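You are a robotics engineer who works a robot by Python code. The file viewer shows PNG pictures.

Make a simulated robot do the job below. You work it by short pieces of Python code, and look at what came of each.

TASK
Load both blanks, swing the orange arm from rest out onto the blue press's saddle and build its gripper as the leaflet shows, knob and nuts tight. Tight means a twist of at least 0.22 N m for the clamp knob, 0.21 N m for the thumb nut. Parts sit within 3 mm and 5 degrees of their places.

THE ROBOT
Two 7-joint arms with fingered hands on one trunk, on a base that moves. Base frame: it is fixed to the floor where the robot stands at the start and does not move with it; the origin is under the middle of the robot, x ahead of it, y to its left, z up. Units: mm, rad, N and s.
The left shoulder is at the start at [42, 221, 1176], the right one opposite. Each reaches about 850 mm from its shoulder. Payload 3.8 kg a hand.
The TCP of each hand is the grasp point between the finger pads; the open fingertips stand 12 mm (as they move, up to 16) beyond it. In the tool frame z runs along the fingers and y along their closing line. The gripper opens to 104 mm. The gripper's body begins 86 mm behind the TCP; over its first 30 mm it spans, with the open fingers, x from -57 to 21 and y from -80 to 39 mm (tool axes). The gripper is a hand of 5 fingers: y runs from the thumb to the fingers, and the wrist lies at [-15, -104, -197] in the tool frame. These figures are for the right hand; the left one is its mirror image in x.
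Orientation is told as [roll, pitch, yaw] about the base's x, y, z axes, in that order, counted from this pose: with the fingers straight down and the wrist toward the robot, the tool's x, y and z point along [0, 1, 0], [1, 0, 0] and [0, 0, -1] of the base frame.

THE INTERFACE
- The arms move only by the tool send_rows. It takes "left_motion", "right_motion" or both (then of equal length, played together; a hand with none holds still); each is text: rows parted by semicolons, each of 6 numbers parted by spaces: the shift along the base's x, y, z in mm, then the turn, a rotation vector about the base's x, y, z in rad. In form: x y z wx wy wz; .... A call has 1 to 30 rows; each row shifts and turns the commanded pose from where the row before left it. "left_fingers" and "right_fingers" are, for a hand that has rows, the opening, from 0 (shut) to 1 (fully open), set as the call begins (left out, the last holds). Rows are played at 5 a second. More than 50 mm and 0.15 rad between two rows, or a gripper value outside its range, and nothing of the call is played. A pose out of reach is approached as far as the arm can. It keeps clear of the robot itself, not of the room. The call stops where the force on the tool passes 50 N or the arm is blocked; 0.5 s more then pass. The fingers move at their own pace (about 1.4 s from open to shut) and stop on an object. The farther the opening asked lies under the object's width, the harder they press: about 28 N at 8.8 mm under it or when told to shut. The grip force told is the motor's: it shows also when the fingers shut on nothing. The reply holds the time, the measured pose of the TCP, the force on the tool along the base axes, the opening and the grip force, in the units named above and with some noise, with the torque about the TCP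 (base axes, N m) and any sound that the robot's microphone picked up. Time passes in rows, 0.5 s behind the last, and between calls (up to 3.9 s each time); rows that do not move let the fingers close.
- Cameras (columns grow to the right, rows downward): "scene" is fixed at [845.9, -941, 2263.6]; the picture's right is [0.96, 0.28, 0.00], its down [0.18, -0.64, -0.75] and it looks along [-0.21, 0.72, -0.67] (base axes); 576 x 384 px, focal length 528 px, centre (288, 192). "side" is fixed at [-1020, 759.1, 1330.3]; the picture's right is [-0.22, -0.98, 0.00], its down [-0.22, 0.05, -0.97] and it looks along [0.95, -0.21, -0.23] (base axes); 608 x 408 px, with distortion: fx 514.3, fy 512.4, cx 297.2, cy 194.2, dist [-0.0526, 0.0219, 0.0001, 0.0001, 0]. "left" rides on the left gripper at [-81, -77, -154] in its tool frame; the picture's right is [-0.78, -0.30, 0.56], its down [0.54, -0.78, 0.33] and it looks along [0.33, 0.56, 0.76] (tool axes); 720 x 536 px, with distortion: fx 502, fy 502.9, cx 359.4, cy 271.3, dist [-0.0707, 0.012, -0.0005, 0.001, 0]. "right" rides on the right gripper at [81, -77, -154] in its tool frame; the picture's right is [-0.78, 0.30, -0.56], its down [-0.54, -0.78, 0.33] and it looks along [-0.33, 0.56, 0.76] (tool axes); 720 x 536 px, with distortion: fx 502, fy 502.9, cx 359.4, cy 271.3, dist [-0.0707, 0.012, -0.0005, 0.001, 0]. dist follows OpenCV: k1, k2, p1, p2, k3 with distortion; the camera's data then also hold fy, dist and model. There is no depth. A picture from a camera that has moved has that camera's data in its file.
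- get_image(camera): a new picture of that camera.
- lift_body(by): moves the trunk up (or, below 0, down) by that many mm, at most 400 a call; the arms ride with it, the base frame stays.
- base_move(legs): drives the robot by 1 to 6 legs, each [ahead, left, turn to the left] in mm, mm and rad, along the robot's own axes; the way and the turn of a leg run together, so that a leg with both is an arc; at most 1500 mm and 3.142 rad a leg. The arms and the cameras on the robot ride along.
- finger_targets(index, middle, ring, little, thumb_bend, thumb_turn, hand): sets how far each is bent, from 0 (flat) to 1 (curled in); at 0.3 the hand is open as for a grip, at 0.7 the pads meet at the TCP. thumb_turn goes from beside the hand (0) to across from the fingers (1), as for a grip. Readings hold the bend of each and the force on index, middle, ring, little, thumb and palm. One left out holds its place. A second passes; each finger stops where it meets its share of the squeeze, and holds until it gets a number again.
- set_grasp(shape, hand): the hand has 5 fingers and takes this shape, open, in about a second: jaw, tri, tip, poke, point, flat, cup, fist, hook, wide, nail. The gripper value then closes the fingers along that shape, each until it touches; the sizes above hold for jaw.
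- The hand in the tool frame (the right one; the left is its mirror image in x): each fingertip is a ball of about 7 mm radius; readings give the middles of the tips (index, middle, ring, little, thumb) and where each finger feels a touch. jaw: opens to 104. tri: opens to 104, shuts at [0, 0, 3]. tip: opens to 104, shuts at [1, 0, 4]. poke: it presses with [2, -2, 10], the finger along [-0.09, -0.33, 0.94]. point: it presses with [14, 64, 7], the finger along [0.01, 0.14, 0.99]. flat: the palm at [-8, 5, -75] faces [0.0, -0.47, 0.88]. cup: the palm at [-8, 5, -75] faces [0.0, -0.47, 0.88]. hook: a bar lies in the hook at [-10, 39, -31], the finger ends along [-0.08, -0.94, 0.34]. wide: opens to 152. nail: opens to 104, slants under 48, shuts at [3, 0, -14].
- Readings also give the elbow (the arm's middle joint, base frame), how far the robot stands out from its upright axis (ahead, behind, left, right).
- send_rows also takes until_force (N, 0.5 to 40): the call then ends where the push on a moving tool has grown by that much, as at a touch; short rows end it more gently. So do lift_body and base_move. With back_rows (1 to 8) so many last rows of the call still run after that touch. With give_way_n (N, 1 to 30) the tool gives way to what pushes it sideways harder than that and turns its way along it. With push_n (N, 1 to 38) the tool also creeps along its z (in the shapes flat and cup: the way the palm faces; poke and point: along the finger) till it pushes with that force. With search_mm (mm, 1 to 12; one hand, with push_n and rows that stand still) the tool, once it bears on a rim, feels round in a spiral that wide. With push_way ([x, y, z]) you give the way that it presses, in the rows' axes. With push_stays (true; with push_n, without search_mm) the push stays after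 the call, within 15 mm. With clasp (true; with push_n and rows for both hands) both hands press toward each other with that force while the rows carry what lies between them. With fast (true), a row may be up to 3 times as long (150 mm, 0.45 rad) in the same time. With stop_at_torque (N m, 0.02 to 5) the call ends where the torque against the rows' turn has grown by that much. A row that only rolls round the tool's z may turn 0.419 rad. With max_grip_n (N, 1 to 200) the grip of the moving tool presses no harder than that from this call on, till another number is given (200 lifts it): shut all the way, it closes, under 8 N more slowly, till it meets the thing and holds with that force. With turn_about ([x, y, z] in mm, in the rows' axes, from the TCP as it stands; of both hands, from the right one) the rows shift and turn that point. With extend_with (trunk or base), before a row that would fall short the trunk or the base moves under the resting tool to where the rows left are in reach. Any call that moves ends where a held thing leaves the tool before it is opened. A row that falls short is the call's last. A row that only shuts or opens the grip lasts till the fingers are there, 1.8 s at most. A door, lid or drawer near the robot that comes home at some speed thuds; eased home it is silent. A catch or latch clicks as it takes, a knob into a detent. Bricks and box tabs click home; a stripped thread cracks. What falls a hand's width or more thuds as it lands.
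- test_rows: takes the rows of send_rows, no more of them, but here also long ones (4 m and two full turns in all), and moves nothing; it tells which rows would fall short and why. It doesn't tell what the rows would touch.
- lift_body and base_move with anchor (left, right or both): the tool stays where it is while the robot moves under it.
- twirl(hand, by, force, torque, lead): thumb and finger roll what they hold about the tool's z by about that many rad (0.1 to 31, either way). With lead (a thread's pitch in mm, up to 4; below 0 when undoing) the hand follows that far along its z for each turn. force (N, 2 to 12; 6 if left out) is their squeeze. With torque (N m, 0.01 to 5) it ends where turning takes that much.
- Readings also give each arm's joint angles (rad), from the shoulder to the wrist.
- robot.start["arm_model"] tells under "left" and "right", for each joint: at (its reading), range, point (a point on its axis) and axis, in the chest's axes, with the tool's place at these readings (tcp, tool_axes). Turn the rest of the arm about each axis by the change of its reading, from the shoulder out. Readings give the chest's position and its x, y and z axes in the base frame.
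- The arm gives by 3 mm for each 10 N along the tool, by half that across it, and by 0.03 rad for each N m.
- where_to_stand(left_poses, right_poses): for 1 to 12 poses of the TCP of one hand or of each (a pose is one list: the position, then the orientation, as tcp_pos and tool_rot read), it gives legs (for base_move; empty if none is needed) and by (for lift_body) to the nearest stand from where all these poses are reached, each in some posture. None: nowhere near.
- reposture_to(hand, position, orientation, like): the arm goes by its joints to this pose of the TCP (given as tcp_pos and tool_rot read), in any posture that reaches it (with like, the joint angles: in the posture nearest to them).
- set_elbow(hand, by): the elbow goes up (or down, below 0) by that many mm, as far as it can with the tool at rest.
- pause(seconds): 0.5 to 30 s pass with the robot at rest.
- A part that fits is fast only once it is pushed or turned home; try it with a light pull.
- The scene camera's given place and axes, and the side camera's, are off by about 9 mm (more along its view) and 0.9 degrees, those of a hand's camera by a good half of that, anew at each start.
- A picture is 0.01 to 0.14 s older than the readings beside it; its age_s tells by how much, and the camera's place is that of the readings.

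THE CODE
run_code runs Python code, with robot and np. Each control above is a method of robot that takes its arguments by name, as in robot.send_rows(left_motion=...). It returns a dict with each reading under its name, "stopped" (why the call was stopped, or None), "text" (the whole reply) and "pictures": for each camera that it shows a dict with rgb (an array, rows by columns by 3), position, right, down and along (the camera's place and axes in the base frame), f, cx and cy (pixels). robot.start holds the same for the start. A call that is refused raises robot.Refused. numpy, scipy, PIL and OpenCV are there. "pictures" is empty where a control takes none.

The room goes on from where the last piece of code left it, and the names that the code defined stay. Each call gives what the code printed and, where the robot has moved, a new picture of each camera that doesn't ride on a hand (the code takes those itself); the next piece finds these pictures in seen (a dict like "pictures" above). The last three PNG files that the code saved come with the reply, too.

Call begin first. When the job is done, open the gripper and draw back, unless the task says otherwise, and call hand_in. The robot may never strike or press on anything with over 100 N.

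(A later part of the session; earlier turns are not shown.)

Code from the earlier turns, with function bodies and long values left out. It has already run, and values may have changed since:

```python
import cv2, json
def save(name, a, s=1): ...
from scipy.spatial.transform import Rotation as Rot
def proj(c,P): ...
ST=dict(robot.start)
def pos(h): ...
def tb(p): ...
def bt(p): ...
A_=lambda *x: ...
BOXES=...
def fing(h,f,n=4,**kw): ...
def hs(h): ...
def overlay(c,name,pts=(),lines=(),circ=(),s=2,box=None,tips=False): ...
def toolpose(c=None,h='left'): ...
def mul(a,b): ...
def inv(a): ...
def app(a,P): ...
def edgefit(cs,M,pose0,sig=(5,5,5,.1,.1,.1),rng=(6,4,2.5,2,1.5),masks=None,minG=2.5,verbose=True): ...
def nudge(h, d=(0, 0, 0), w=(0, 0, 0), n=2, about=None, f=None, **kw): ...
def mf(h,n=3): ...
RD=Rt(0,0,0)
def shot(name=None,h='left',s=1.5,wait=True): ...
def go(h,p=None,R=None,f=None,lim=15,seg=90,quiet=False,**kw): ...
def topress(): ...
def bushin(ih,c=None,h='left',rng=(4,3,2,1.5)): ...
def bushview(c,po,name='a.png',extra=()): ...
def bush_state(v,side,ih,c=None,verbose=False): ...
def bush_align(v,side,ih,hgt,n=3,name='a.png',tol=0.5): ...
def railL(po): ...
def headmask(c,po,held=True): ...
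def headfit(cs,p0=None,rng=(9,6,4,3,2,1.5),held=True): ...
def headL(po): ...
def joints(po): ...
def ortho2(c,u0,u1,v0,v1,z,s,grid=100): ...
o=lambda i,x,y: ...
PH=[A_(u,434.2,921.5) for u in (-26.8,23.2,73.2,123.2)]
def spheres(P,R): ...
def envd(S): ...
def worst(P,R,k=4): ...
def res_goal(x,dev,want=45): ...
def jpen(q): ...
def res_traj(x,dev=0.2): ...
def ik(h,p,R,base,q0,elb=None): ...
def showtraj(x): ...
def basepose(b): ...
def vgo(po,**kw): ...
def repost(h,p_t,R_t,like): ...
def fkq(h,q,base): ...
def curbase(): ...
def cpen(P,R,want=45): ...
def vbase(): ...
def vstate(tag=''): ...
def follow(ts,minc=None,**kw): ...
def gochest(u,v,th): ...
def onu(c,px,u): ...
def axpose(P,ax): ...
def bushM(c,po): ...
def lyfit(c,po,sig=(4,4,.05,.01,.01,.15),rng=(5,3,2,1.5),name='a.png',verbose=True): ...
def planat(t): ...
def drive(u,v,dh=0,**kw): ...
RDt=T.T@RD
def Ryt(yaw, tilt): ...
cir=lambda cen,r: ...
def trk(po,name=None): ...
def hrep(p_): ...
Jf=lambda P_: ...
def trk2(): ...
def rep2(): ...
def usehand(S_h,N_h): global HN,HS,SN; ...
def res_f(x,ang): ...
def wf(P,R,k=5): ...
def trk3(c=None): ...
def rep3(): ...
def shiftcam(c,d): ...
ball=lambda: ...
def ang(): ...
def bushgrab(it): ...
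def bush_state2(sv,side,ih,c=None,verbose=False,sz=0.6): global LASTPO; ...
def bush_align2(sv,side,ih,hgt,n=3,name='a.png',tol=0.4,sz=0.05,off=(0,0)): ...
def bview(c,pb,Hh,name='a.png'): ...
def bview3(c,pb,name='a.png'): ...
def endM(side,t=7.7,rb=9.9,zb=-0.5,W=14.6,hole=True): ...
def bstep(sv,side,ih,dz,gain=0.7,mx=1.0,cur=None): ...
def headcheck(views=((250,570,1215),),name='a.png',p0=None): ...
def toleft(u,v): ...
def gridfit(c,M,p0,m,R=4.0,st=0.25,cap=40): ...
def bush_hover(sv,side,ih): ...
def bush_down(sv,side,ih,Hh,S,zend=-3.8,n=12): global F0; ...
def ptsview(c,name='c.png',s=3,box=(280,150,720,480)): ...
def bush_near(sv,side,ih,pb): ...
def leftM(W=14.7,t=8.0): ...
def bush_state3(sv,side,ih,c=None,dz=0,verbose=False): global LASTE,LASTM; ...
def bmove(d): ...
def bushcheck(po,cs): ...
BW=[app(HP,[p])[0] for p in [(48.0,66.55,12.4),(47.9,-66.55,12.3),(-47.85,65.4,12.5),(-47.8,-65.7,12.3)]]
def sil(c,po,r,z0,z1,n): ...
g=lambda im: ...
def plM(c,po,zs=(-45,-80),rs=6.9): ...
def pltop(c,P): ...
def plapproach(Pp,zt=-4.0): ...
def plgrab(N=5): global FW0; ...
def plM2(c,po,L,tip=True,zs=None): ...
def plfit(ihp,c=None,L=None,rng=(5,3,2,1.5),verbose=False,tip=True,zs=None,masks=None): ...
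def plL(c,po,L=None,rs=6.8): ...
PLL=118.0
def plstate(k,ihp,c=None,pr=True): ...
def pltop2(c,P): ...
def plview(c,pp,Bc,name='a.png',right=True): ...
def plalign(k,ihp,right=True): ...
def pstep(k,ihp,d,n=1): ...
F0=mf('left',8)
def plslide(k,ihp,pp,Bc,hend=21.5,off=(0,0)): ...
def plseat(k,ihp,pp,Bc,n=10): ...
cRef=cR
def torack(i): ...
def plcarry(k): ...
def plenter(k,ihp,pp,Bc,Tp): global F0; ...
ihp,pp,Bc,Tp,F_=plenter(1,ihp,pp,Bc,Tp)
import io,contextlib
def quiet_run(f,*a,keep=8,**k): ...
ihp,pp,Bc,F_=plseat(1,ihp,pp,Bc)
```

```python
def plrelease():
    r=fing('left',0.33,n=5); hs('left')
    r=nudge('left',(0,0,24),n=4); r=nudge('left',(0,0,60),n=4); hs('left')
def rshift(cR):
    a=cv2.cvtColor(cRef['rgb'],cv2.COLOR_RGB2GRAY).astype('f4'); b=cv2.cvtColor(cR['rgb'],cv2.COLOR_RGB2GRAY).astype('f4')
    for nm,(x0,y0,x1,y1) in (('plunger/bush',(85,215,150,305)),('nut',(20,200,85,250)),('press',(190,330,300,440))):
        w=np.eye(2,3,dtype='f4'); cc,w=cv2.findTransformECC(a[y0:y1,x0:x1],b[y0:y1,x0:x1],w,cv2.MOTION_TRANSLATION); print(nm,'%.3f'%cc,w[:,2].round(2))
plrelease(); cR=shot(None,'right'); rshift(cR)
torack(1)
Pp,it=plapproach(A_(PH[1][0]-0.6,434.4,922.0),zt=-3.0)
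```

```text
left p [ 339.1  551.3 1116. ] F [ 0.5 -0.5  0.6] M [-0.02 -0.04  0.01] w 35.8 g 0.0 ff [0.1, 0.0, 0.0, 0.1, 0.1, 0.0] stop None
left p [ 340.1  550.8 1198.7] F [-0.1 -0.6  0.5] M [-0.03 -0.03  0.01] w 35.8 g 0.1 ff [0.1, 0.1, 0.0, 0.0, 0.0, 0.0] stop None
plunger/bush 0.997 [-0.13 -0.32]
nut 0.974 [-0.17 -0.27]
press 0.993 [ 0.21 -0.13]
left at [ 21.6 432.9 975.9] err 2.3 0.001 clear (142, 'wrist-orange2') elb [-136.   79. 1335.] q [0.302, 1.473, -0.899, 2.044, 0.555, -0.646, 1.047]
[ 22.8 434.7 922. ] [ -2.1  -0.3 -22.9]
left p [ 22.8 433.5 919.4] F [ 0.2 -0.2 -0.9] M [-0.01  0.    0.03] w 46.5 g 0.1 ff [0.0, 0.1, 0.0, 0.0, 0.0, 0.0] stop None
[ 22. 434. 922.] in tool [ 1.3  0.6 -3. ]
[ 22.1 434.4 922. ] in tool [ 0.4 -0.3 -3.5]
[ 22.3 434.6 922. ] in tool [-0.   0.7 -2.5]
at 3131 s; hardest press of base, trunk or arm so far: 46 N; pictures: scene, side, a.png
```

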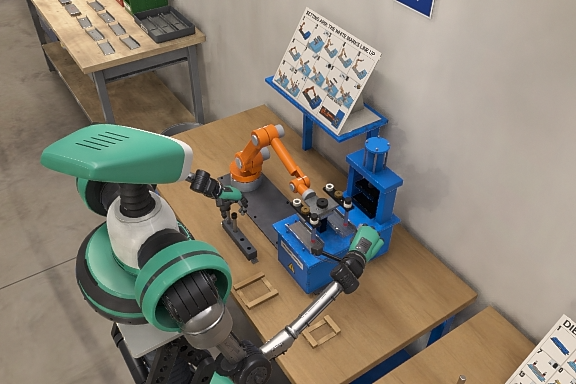

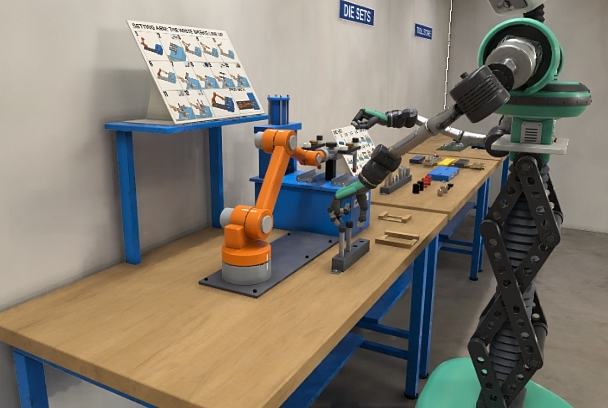

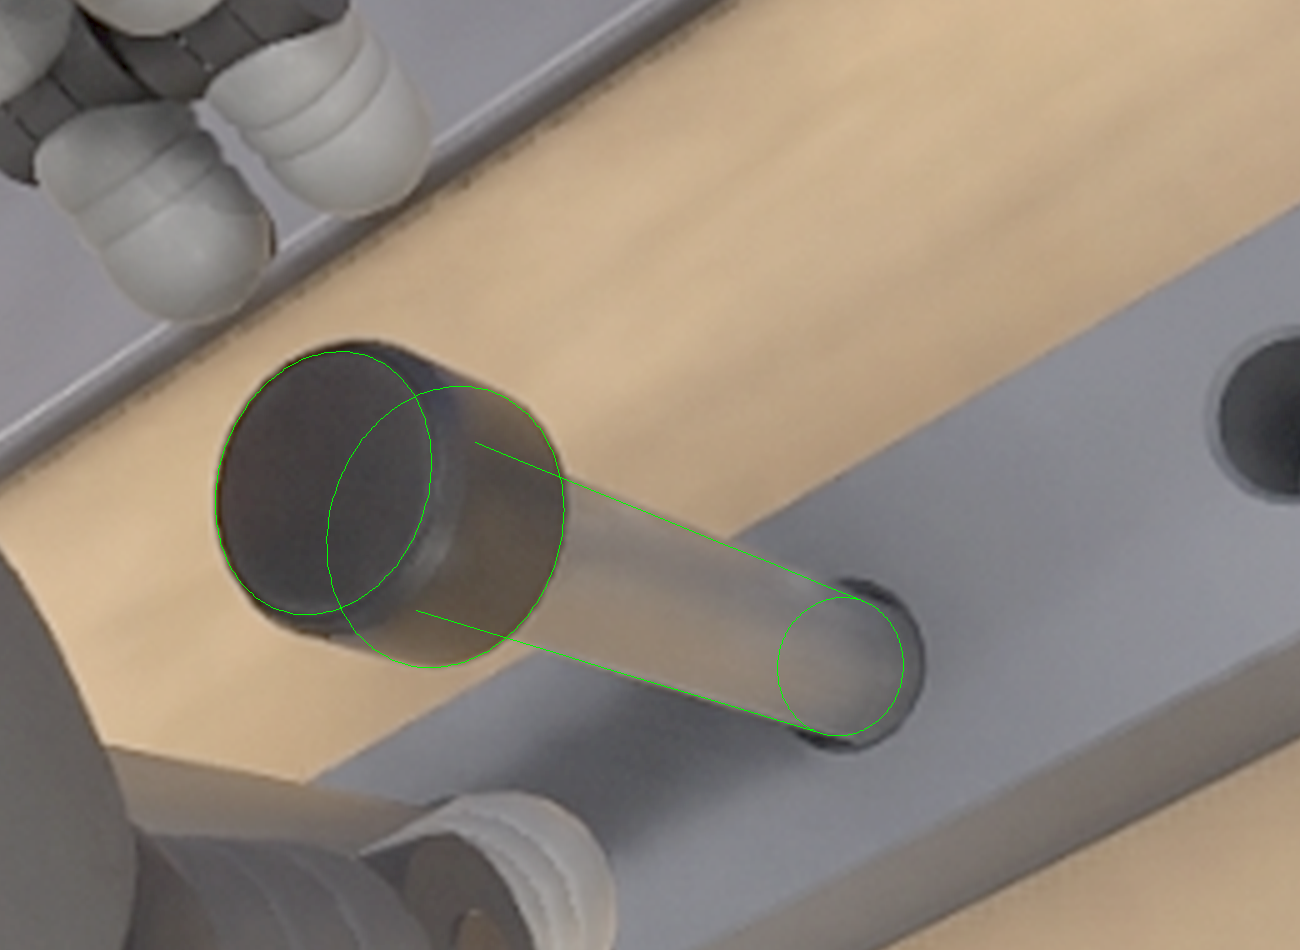

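```python
plgrab()
c=shot(); ihp=(RDt.T,A_(0.1,1.2,it[2])); ihp,pp,c=plfit(ihp,c,rng=(8,5,3,2,1.5),verbose=True); print(ihp[1].round(1))
save('a.png',g(overlay(c,None,s=5,box=(280,260,560,450),lines=plL(c,pp))))
b_=curbase()
for z in (1265,1241,1180,1117):
    q1=ik('left',A_(243,683.5,z),RDt,b_,np.array([1.2,0.3,-0.85,1.2,0.6,-1.4,0.6])); P,R=fkq('left',q1,b_); print(z,worst(P,R,4))
print(BOXES)
```

```text
left p [ 21.8 433.3 919.9] F [0.3 0.4 0.3] M [0.01 0.02 0.  ] w 15.7 g 4.0 ff [2.2, 1.8, 0.0, 0.0, 3.7, 0.0] stop None
[[-8.8, 14.5, 4.5], [9.4, 14.1, 3.8], [24.9, -6.2, -61.7], [35.8, -7.4, -67.3], [0.7, -15.8, 3.0]] [[-5.9, 11.1, 3.8], [5.1, 8.5, 2.6], None, None, [-1.2, -9.5, 3.0]]
[ 22.7 434.9 925.2] [ 0.1 -0.3 -0.5] [2.8, 2.3, 0.1, 0.1, 4.5, 0.0] 16.0 None
[ 22.3 433.1 935.8] [-0.  -0.  -0.2] [2.6, 2.4, 0.0, 0.0, 4.6, 0.1] 16.1 None
[ 23.5 433.2 945.4] [-0.1 -0.4 -0.4] [2.7, 2.4, 0.1, 0.1, 4.4, 0.1] 16.1 None
[ 22.3 433.9 955.9] [ 0.1 -0.3 -0.1] [2.7, 2.5, 0.0, 0.1, 4.6, 0.1] 16.1 None
[ 22.6 433.3 967.1] [ 0.3 -0.  -0.7] [2.6, 2.3, 0.0, 0.1, 4.6, 0.0] 16.1 None
fit pos [ 22.85 434.92 968.21] rpy(deg) [-0.45  0.21 -0.  ] n 114 / 116 med 0.25
[-0.3  1.7 -2.5]
1265 [(65, 'idx-frame'), (79, 'k2-frame'), (81, 'k1-frame'), (83, 'c1-frame')]
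1241 [(61, 'idx-frame'), (67, 'k2-frame'), (69, 'k1-frame'), (79, 'c1-frame')]
1180 [(46, 'k2-shelf'), (59, 'c3-shelf'), (59, 'k2-frame'), (60, 'idx-frame')]
1117 [(27, 'c1-head'), (28, 'idx-head'), (30, 'c2-head'), (30, 'th2-head')]
[((183, 495, 800), (403, 885, 973)), ((272, 588, 973), (313, 655, 1069)), ((190, 790, 973), (400, 885, 1270)), ((-330, 755, 1190), (165, 1000, 1220)), ((-900, 303, 700), (720, 1000, 800)), ((-75, 412, 800), (175, 455, 835))]
at 3144 s; hardest press of base, trunk or arm so far: 46 N; pictures: scene, side, a.png
```

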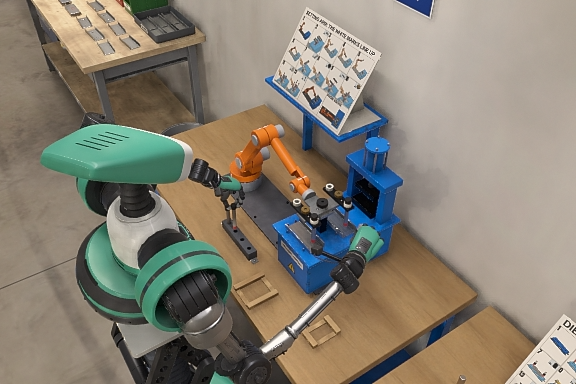

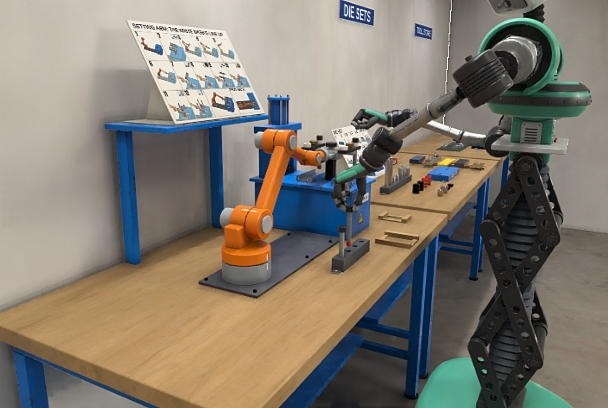

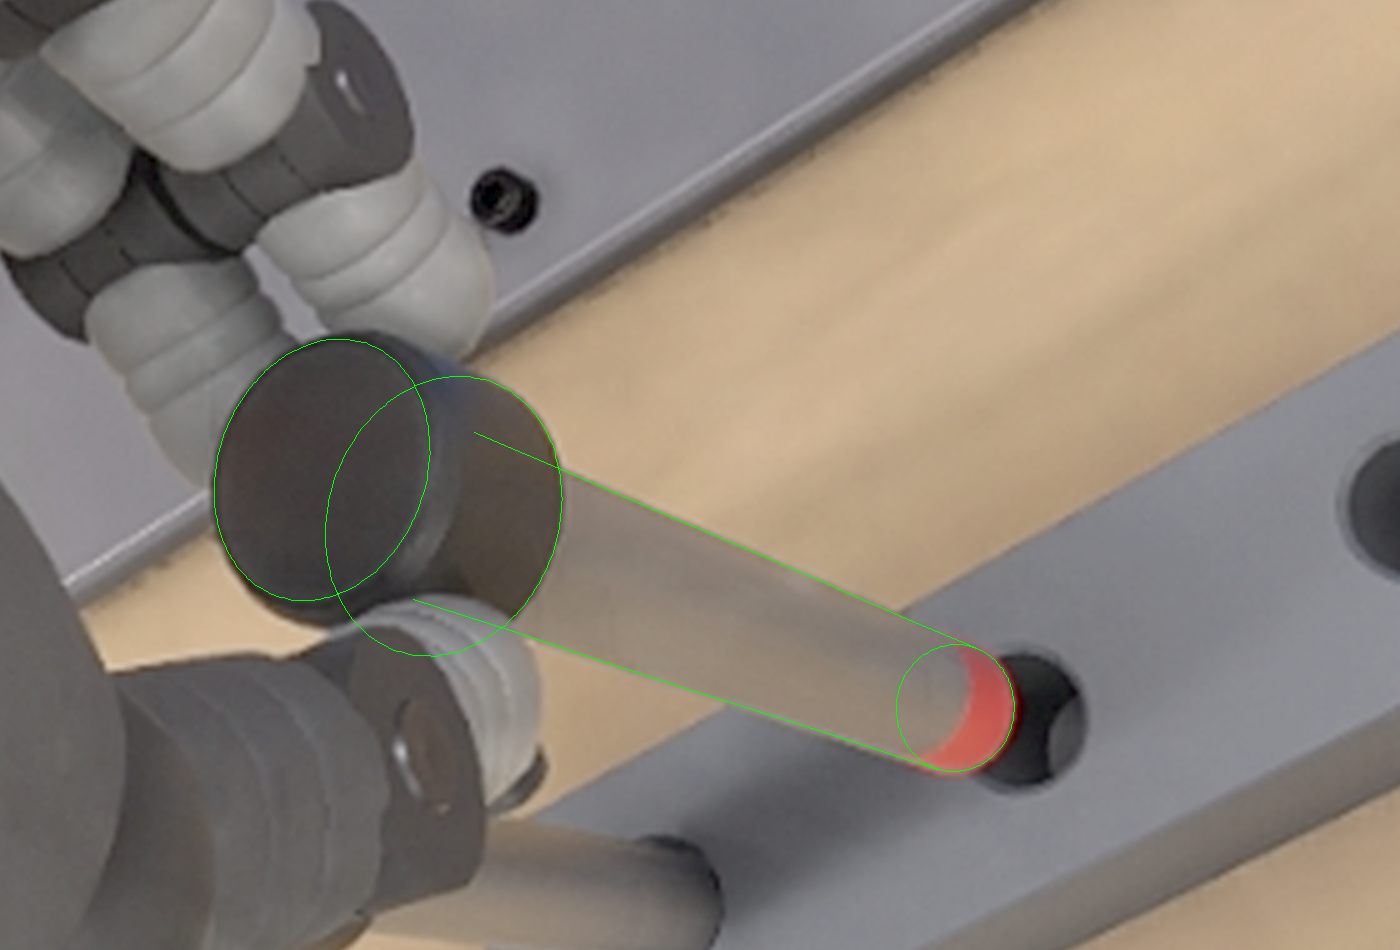

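```python
plcarry(2)
ihp,pp,c=plfit(ihp,rng=(8,5,3,2,1.5),verbose=True)
ihp,pp,Bc,Tp=plalign(2,ihp,right=True)
```

```text
left at [ 241.8  686.9 1241.1] err 3.7 0.003 clear (166, 'wrist-box2') elb [  63.  319. 1318.] q [1.304, 0.38, -0.909, 1.21, 0.73, -1.442, 0.59]
fit pos [ 243.12  686.85 1243.95] rpy(deg) [0.88 0.86 0.01] n 116 / 116 med 0.24
bush [ 241.8  684.3 1101.3] tip-bush [-0.6  4.2 24.7] top-bush [  1.2   2.4 142.7] tilt [0.8 0.9] ih [-1.   1.1 -2.5] w 14.5 ff [2.5, 2.2, 4.3]
bush [ 242.2  684.1 1101.3] tip-bush [ 1.5  1.7 25.1] top-bush [  1.1   3.  143.1] tilt [-0.6 -0.2] ih [-0.9  1.4 -2.5] w 14.6 ff [2.6, 2.4, 4.2]
bush [ 241.9  683.9 1101.3] tip-bush [-0.6 -0.5 11.9] top-bush [ -1.3   0.7 129.9] tilt [-0.6 -0.3] ih [-0.9  1.4 -2.5] w 14.6 ff [2.6, 2.3, 4.3]
bush [ 242.5  683.7 1101.3] tip-bush [-1.7 -1.1  5.9] top-bush [ -0.5   1.5 123.8] tilt [-1.2  0.6] ih [-1.   1.3 -2.5] w 14.5 ff [3.1, 2.1, 4.5]
bush [ 241.8  683.6 1101.3] tip-bush [-0.3 -0.3  4.7] top-bush [  1.    2.3 122.6] tilt [-1.3  0.7] ih [-1.1  1.3 -2.5] w 14.5 ff [3.1, 2.0, 4.5]
at 3161 s; hardest press of base, trunk or arm so far: 46 N; pictures: scene, side, a.png
```

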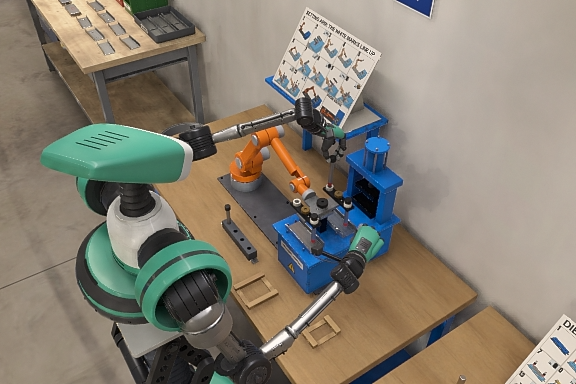

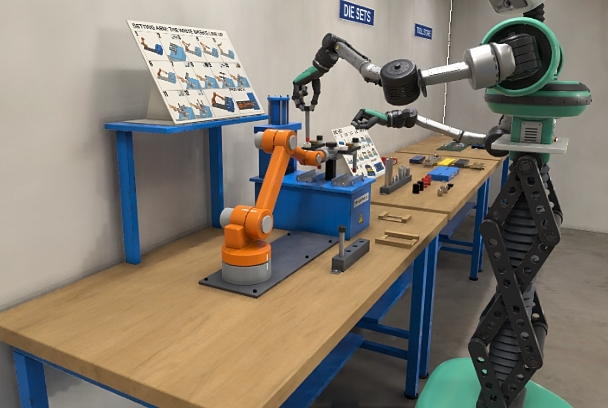

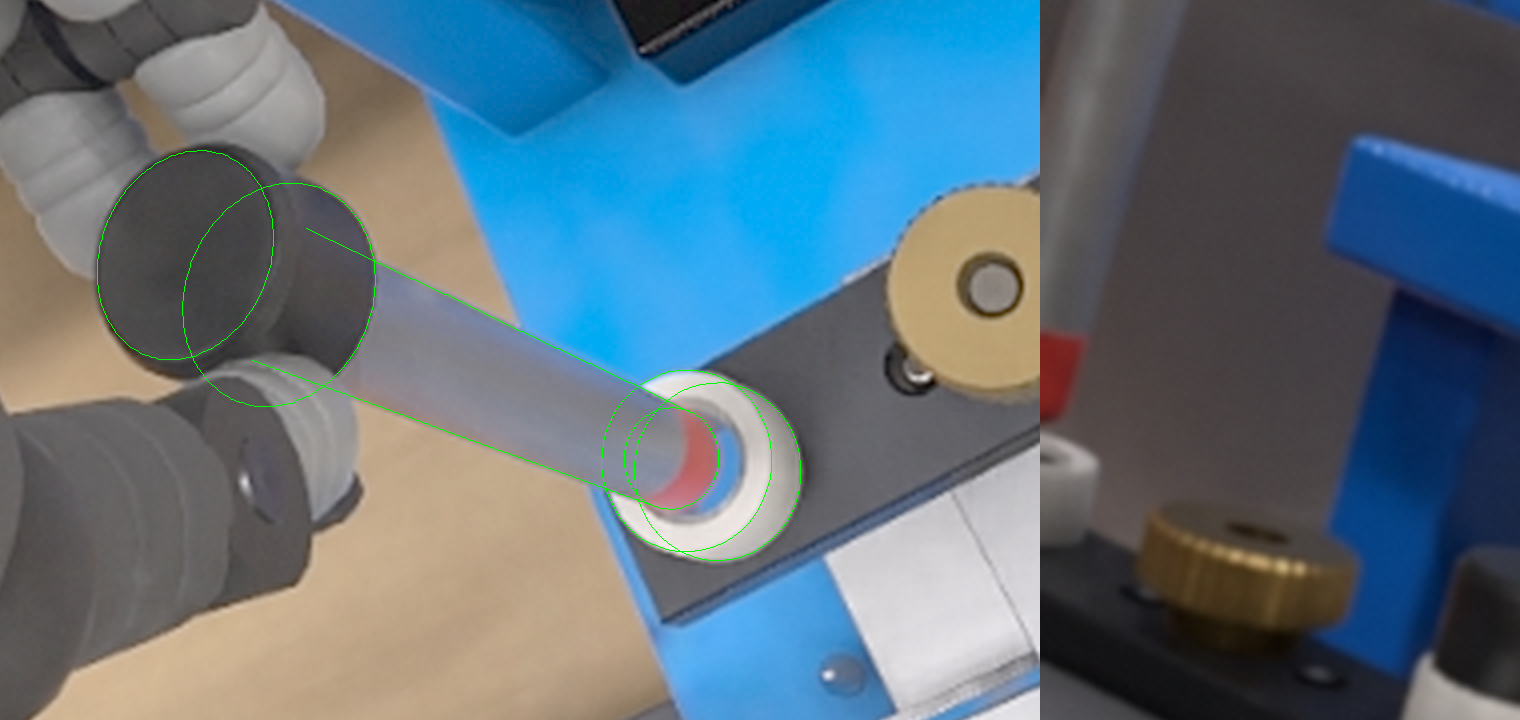

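```python
ihp,pp,Bc,Tp,F_=quiet_run(plenter,2,ihp,pp,Bc,Tp,keep=4)
assert (Tp-Bc)[2]<-15 and np.linalg.norm(F_)<1.0
ihp,pp,Bc,c=quiet_run(plslide,2,ihp,pp,Bc,off=(0,-0.2),keep=4); plview(c,pp,Bc)
rshift(shot(None,'right',wait=False))
```

```text
forces  [ 0.2 -0.2 -0.4]  [ 0.   0.1 -0.3]  [-0.3  0.2 -0.2]  [-0.   0.4  1.1]
   d [ 0.3  0.2 -1.5] F [-0.3  0.2 -0.2] None
bush [ 241.9  684.  1101.3] tip-bush [ 2.5 -3.5 -0.7] top-bush [  0.9   2.5 117.2] tilt [-2.9 -0.8] ih [-0.7  1.8 -2.5] w 14.1 ff [3.0, 1.8, 4.1]
   d [-0.4 -0.4 -1.5] F [-0.   0.4  1.1] None
force
Traceback (most recent call last):
  File "code379", line 2, in <module>
    assert (Tp-Bc)[2]<-15 and np.linalg.norm(F_)<1.0
           ^^^^^^^^^^^^^^^^^^^^^^^^^^^^^^^^^^^^^^^^^
AssertionError
at 3169 s; hardest press of base, trunk or arm so far: 46 N; pictures: scene, side, a.png
```

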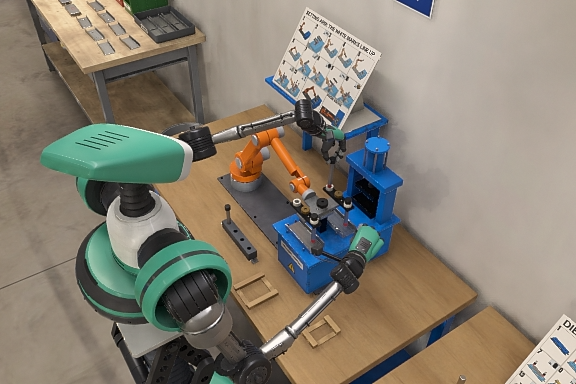

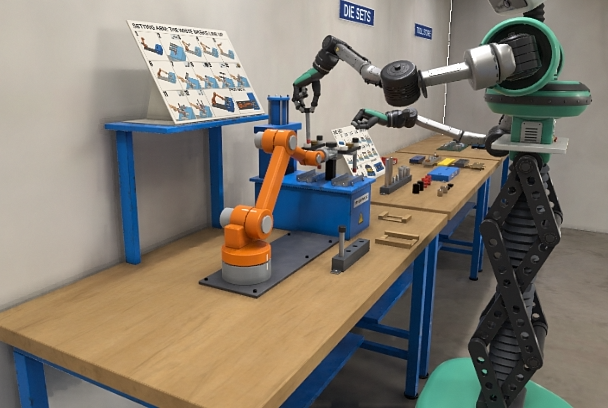

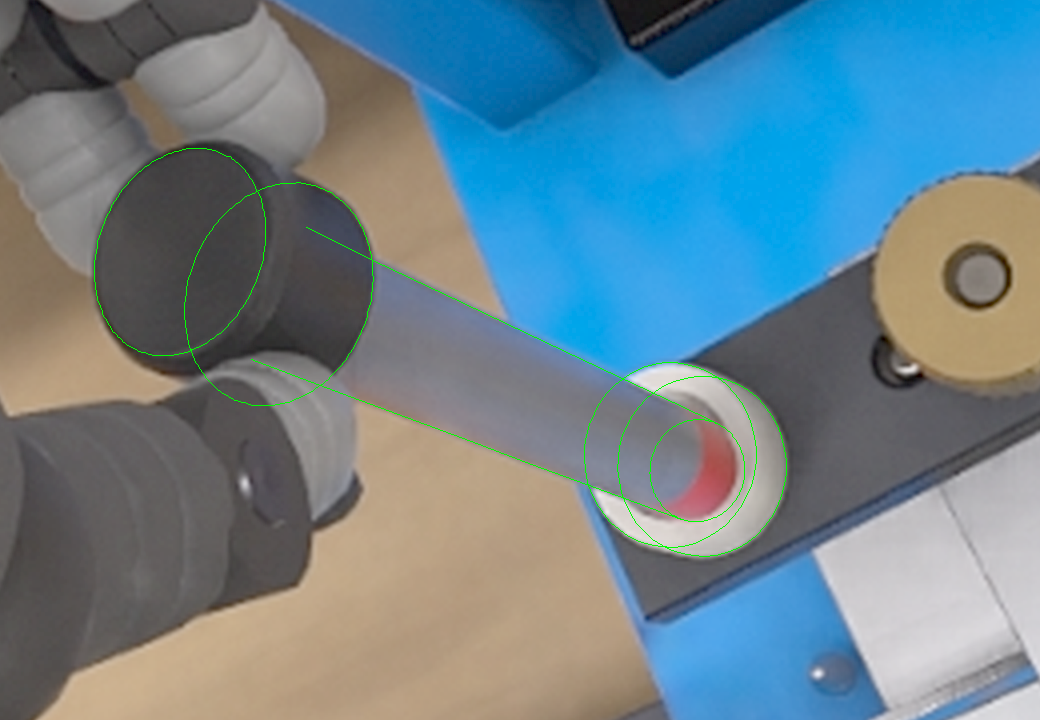

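```python
ihp,pp,Bc,Tp,c,F_=pstep(2,ihp,(0,0,3.0),2)
ihp,pp,c=plfit(ihp,rng=(8,5,3,2,1.5),verbose=True); ihp,pp,Bc,Tp,c=plstate(2,ihp,c); plview(c,pp,Bc)
```

```text
bush [ 241.9  683.7 1101.3] tip-bush [ 0.5 -0.8  0.7] top-bush [  1.    2.4 118.6] tilt [-1.6  0.2] ih [-0.9  1.2 -2.5] w 13.7 ff [3.0, 1.7, 3.9]
   d [0. 0. 3.] F [-0.2  0.3 -0.2] None
fit pos [ 242.75  686.3  1219.88] rpy(deg) [-2.15 -0.31 -0.  ] n 112 / 116 med 0.23
bush [ 241.9  683.7 1101.3] tip-bush [ 0.9 -1.2  0.7] top-bush [  0.9   2.5 118.6] tilt [-1.8  0. ] ih [-0.9  1.3 -2.5] w 13.7 ff [2.8, 1.7, 4.0]
at 3171 s; hardest press of base, trunk or arm so far: 46 N; pictures: scene, side, a.png
```

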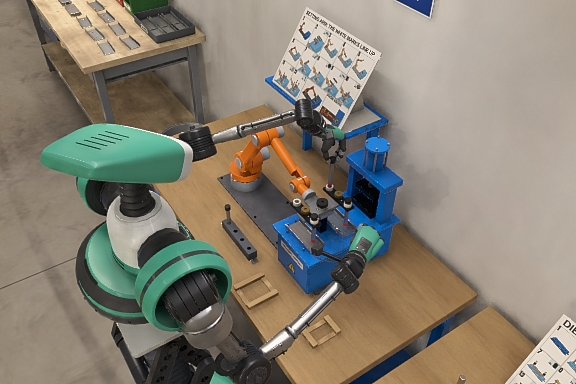

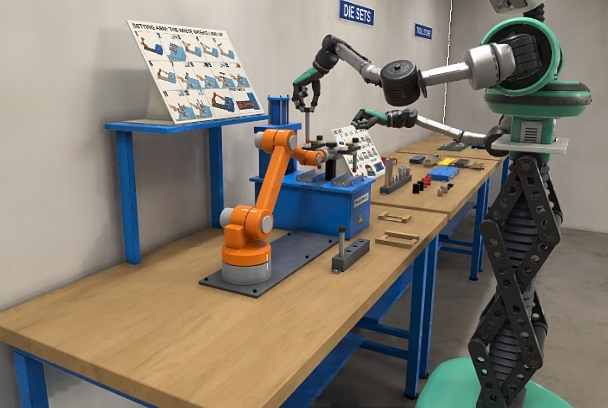

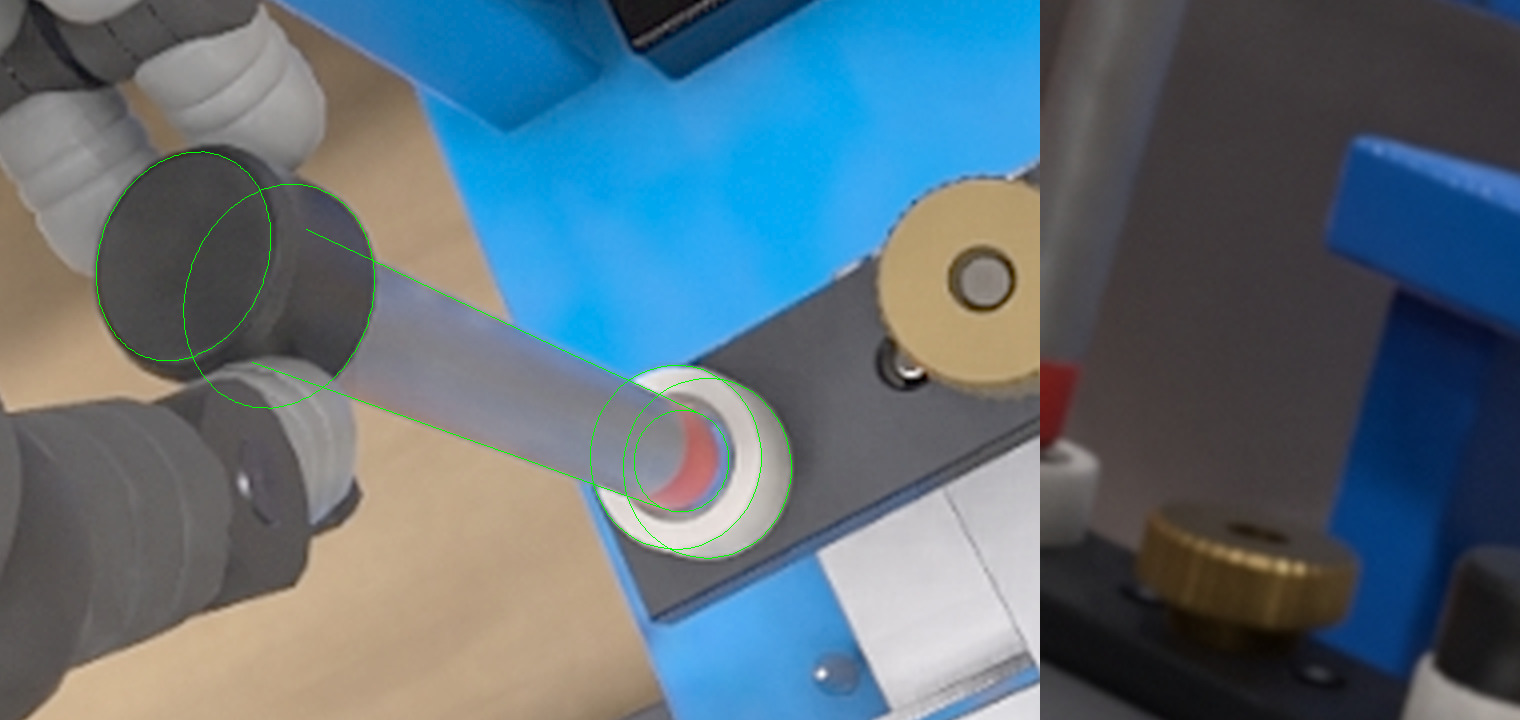

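```python
def plfit(ihp,c=None,L=None,rng=(5,3,2,1.5),verbose=False,tip=True,zs=None,masks=None):
    c=shot() if c is None else c; L=PLL if L is None else L
    po=mul(toolpose(c),ihp); R_=po[0]; z=R_[:,2]; po=(Rot.from_rotvec(np.cross([0,0,1],z)).as_matrix(),po[1])
    cs_=[c]; ms=None
    if tip:
        f=c['rgb'].astype(float); red=np.clip((f[...,0]-np.maximum(f[...,1],f[...,2])-25)*2.5,0,255)
        cr=dict(c); cr['rgb']=np.dstack([red]*3).astype(np.uint8)
        x,y=proj(c,bt(app(po,[(0,0,-L)])[0]))[0]; m=np.zeros((536,720),np.uint8); cv2.circle(m,(int(x),int(y)),22,255,-1)
        cs_=[c,cr]; ms=[255-m,m]; zs=(-45,-L+14)
    po=edgefit(cs_,plM2(c,po,L,tip,zs),po,sig=(3,3,.01,.05,.05,1e-4),rng=rng,minG=1.5,verbose=verbose,masks=ms)
    return mul(inv(toolpose(c)),po),po,c
ihp,pp,c=plfit(ihp,c,verbose=True); ihp,pp,Bc,Tp,c=plstate(2,ihp,c)
for i in range(8):
    ihp,pp,Bc,Tp,c,F_=pstep(2,ihp,(-0.15,-0.1,-1.0),2)
    if np.linalg.norm(F_)>1.0: print('force'); break
plview(c,pp,Bc)
```

```text
fit pos [ 243.02  686.1  1219.88] rpy(deg) [-0.93  0.92  0.01] n 109 / 232 med 0.26
bush [ 241.9  683.7 1101.3] tip-bush [ 0.1 -0.5  0.7] top-bush [  1.    2.5 118.6] tilt [-1.4  0.4] ih [-1.   1.2 -2.5] w 13.7 ff [2.8, 1.7, 4.0]
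bush [ 241.9  683.8 1101.3] tip-bush [ 1.6 -2.3  0.9] top-bush [  1.5   2.8 118.8] tilt [-2.4 -0. ] ih [-1.1  1.6 -2.5] w 14.4 ff [3.6, 1.5, 4.5]
   d [-0.2 -0.1 -1. ] F [-0.  -0.1  0. ] None
bush [ 241.7  684.  1101.3] tip-bush [ 1. -5. -1.] top-bush [  0.5   1.8 116.8] tilt [-3.3 -0.3] ih [-0.8  1.7 -2.5] w 15.7 ff [3.0, 1.5, 3.9]
   d [-0.2 -0.1 -1. ] F [-0.2  0.1 -0.2] None
bush [ 241.4  684.1 1101.3] tip-bush [ 0.9 -4.8 -1.3] top-bush [  0.5   2.1 116.5] tilt [-3.3 -0.2] ih [-0.7  1.7 -2.5] w 15.8 ff [3.1, 1.7, 3.9]
   d [-0.2 -0.1 -1. ] F [-0.2  0.   0.6] None
bush [ 242.   684.1 1101.3] tip-bush [ 1.4 -5.3 -0.8] top-bush [  0.4   2.3 117. ] tilt [-3.7 -0.5] ih [-0.5  2.  -2.5] w 15.7 ff [3.2, 1.8, 4.4]
   d [-0.2 -0.1 -1. ] F [-0.4  0.4  2.6] None
force
at 3178 s; hardest press of base, trunk or arm so far: 46 N; pictures: scene, side, a.png
```

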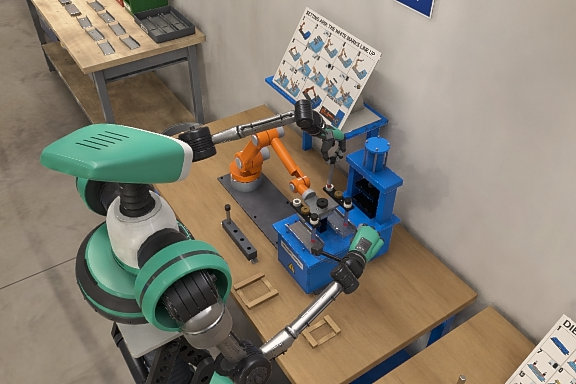

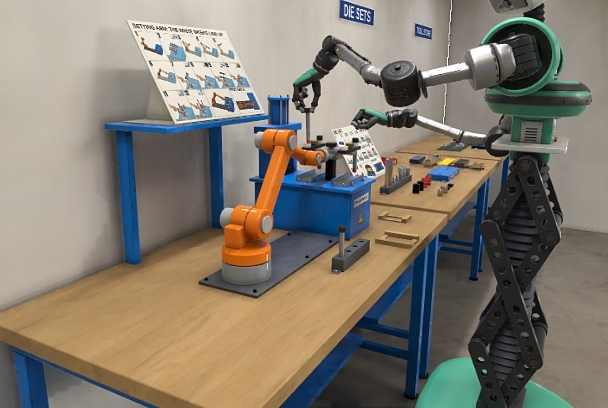

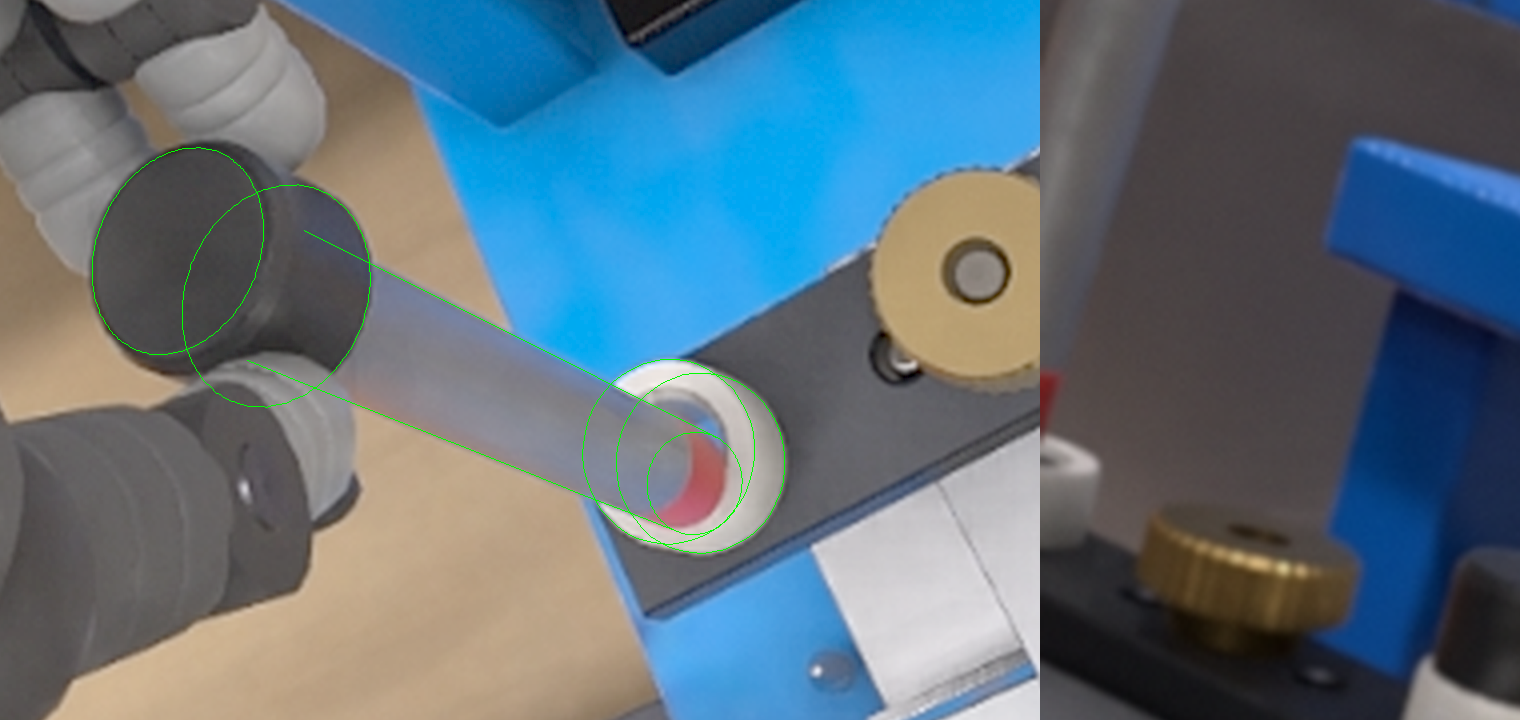

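```python
ihp,pp,Bc,Tp,c,F_=pstep(2,ihp,(0,0,4.0),2)
ihp,pp,c=plfit(ihp,rng=(8,5,3,2,1.5),verbose=True); ihp,pp,Bc,Tp,c=plstate(2,ihp,c); plview(c,pp,Bc); rshift(shot(None,'right',wait=False))
print(ST['left_fingertips'],ST['left_touch'])
```

```text
bush [ 241.8  684.1 1101.3] tip-bush [-1.2 -3.8  1.9] top-bush [  0.5   1.6 119.7] tilt [-2.6  0.9] ih [-1.   1.6 -2.5] w 15.7 ff [3.1, 1.8, 4.1]
   d [0. 0. 4.] F [-0.   0.4  0.1] None
fit pos [ 242.3   685.72 1220.94] rpy(deg) [-2.66  0.84 -0.02] n 108 / 232 med 0.24
bush [ 241.8  684.1 1101.3] tip-bush [-1.2 -3.8  1.8] top-bush [  0.5   1.7 119.7] tilt [-2.7  0.9] ih [-1.   1.6 -2.5] w 15.7 ff [3.0, 1.8, 4.1]
plunger/bush 0.998 [-0.14 -0.25]
nut 0.982 [-0.29 -0.12]
press 0.999 [-0.06  0.11]
[[-8.8, 14.6, 4.0], [9.5, 14.2, 4.7], [26.2, -4.9, -64.1], [36.7, -4.9, -69.1], [0.3, -16.8, 3.0]] [[-7.2, 10.4, 3.4], [5.3, 8.9, 3.5], None, None, [-0.2, -9.6, 2.1]]
at 3180 s; hardest press of base, trunk or arm so far: 46 N; pictures: scene, side, a.png
```

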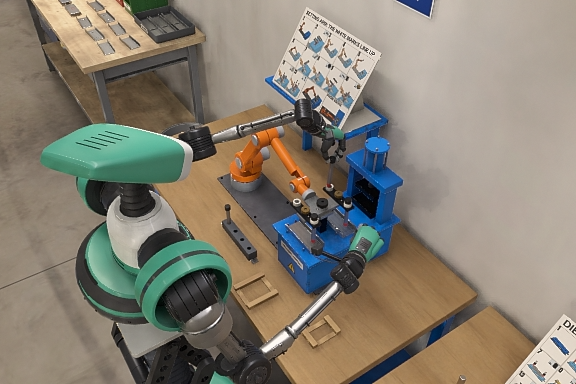

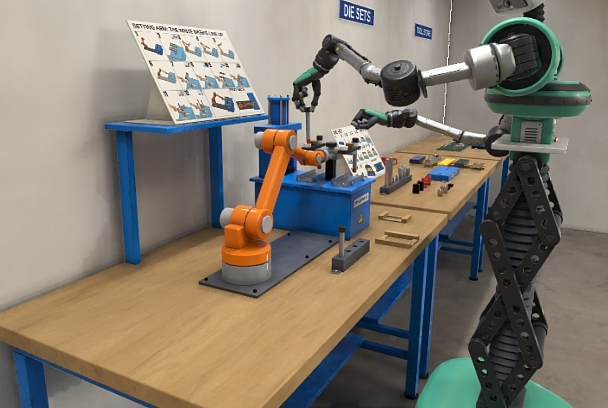

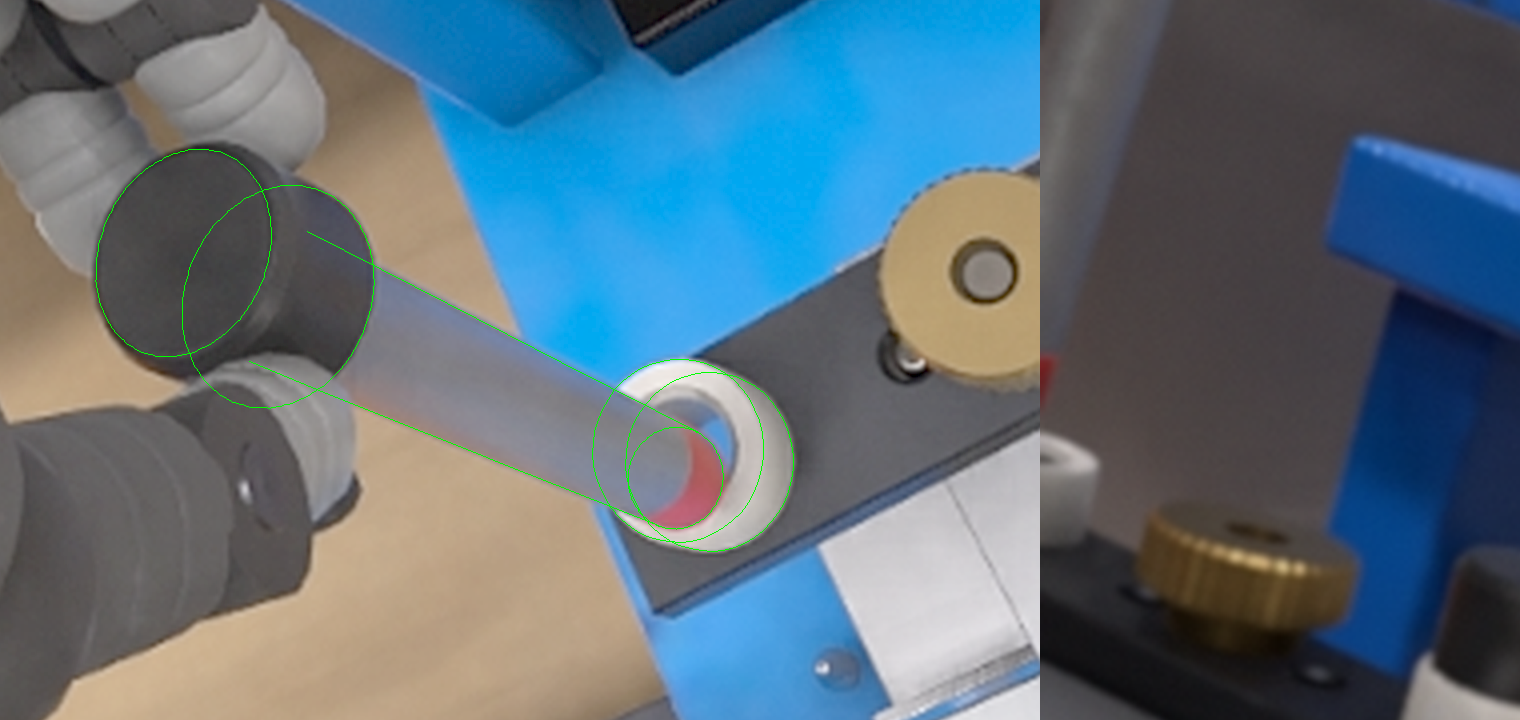

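```python
nudge('left',(0,0,3),n=2)
w=-Rot.from_matrix(pp[0]).as_rotvec()*A_(1,1,0); nudge('left',(-0.5,-1.5,0),w,n=4)
ihp,pp,c=plfit(ihp,rng=(8,5,3,2,1.5)); ihp,pp,Bc,Tp,c=plstate(2,ihp,c)
def plenter2(k,ihp,pp,Bc,Tp,n=16):
    for i in range(n):
        h_=(Tp-Bc)[2]; e=(Bc-Tp) if h_>-0.9 else (Bc-pp[1])
        if h_>-0.9:
            d=np.clip(e*0.7,-2,2); d[2]=0 if (np.linalg.norm(e[:2])>1.3 and h_<3) else (-1.5 if h_>2.5 else -1.1)
        else: d=np.clip(e*0.35,-0.4,0.4); d[2]=-0.9 if h_>-3.5 else (-1.5 if h_>-7 else -2.5)
        ihp,pp,Bc,Tp,c,F_=pstep(k,ihp,d,2)
        if np.linalg.norm(F_)>0.9: print('force'); break
        if (Tp-Bc)[2]<-16: break
    plview(c,pp,Bc); return ihp,pp,Bc,Tp,F_
F0=mf('left',8); print(F0)
ihp,pp,Bc,Tp,F_=plenter2(2,ihp,pp,Bc,Tp)
```

```text
bush [ 241.9  684.  1101.3] tip-bush [-0.  -0.5  5.3] top-bush [  0.3   0.2 123.3] tilt [-0.4  0.2] ih [-1.   1.6 -2.5] w 15.7 ff [3.1, 1.8, 4.0]
[ 0.219  0.098 -0.78 ]
bush [ 241.9  683.7 1101.3] tip-bush [-0.1 -0.1  3.3] top-bush [  0.3   0.9 121.3] tilt [-0.5  0.2] ih [-1.   1.6 -2.5] w 15.7 ff [3.0, 1.7, 4.1]
   d [ 0.   0.4 -1.5] F [-0.  -0.2  0.3] None
bush [ 243.1  683.6 1101.3] tip-bush [-0.7 -0.8  1.7] top-bush [ -0.2   0.2 119.7] tilt [-0.5  0.2] ih [-1.   1.6 -2.5] w 15.7 ff [3.1, 1.8, 4.2]
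   d [ 0.   0.1 -1.5] F [-0.3 -0.2  0.3] None
bush [ 241.9  683.8 1101.3] tip-bush [ 2.1 -2.5  0.4] top-bush [  0.4   0.6 118.4] tilt [-1.5 -0.8] ih [-0.8  1.7 -2.5] w 15.7 ff [3.0, 1.8, 4.2]
   d [ 0.5  0.5 -1.1] F [-0.3  0.1  0.2] None
bush [ 241.8  684.5 1101.3] tip-bush [ 0.5 -0.1 -0.3] top-bush [ -0.8   2.5 117.7] tilt [-1.3 -0.7] ih [-0.8  1.7 -2.5] w 15.7 ff [3.1, 1.8, 4.1]
   d [-1.4  1.7  0. ] F [-0.4 -0.1  0. ] None
bush [ 241.9  684.5 1101.3] tip-bush [-0.3 -0.4 -0.4] top-bush [ -1.3   1.9 117.5] tilt [-1.1 -0.5] ih [-0.9  1.7 -2.5] w 15.7 ff [3.1, 1.8, 4.1]
   d [-0.4  0.1 -1.1] F [-0.2 -0.1  0.4] None
bush [ 242.   684.  1101.3] tip-bush [ 0.1 -0.2 -2.5] top-bush [ -1.5   2.8 115.4] tilt [-1.5 -0.8] ih [-0.8  1.7 -2.5] w 15.7 ff [3.1, 1.7, 4.0]
   d [ 0.2  0.2 -1.1] F [-0.3 -0.   0.2] None
bush [ 242.2  683.8 1101.3] tip-bush [ 0.7 -0.2 -3.5] top-bush [ -0.7   2.5 114.4] tilt [-1.3 -0.7] ih [-0.8  1.7 -2.5] w 15.7 ff [3.1, 1.8, 4.1]
   d [ 0.4 -0.4 -0.9] F [-0.   0.   0.4] None
bush [ 242.1  683.9 1101.3] tip-bush [ 1.  -0.9 -5. ] top-bush [ -0.    1.7 113. ] tilt [-1.3 -0.5] ih [-0.9  1.7 -2.5] w 15.7 ff [3.1, 1.7, 4.1]
   d [ 0.3 -0.4 -1.5] F [-0.  -0.3  0.5] None
bush [ 241.9  683.1 1101.3] tip-bush [ 0.7 -0.5 -6.3] top-bush [  0.7   2.  111.7] tilt [-1.2 -0. ] ih [-0.9  1.6 -2.5] w 15.7 ff [3.1, 1.7, 4.1]
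   d [ 0.  -0.4 -1.5] F [-0.2 -0.4  0.2] None
bush [ 241.8  683.7 1101.3] tip-bush [ 0.8 -0.4 -8.1] top-bush [ -0.4   2.3 109.9] tilt [-1.3 -0.6] ih [-0.8  1.7 -2.5] w 15.7 ff [3.2, 1.8, 4.1]
   d [-0.2 -0.4 -1.5] F [-0.1 -0.1  0.5] None
bush [ 242.1  684.  1101.3] tip-bush [  1.2  -1.2 -10. ] top-bush [  0.2   1.6 108. ] tilt [-1.4 -0.5] ih [-0.8  1.7 -2.5] w 15.7 ff [3.2, 1.8, 4.1]
   d [ 0.2 -0.4 -2.5] F [-0.4 -0.1  0.3] None
bush [ 241.5  683.9 1101.3] tip-bush [  0.8  -1.2 -11.8] top-bush [ -0.3   1.1 106.1] tilt [-1.1 -0.5] ih [-0.8  1.6 -2.5] w 15.7 ff [3.0, 1.9, 4.1]
   d [-0.1 -0.4 -2.5] F [-0.2  0.1  0.1] None
bush [ 241.1  683.6 1101.3] tip-bush [  0.4  -0.8 -14.8] top-bush [ -0.3   0.3 103.2] tilt [-0.5 -0.3] ih [-0.9  1.6 -2.5] w 15.7 ff [3.1, 1.8, 4.2]
   d [ 0.1 -0.4 -2.5] F [0.  0.2 0.1] None
bush [ 242.   683.2 1101.3] tip-bush [  0.2  -0.5 -18. ] top-bush [  0.    0.5 100. ] tilt [-0.5 -0.1] ih [-0.9  1.5 -2.5] w 15.7 ff [3.1, 1.8, 4.0]
   d [ 0.1 -0.1 -2.5] F [-0.3 -0.3  0.3] None
at 3207 s; hardest press of base, trunk or arm so far: 46 N; pictures: scene, side, a.png
```

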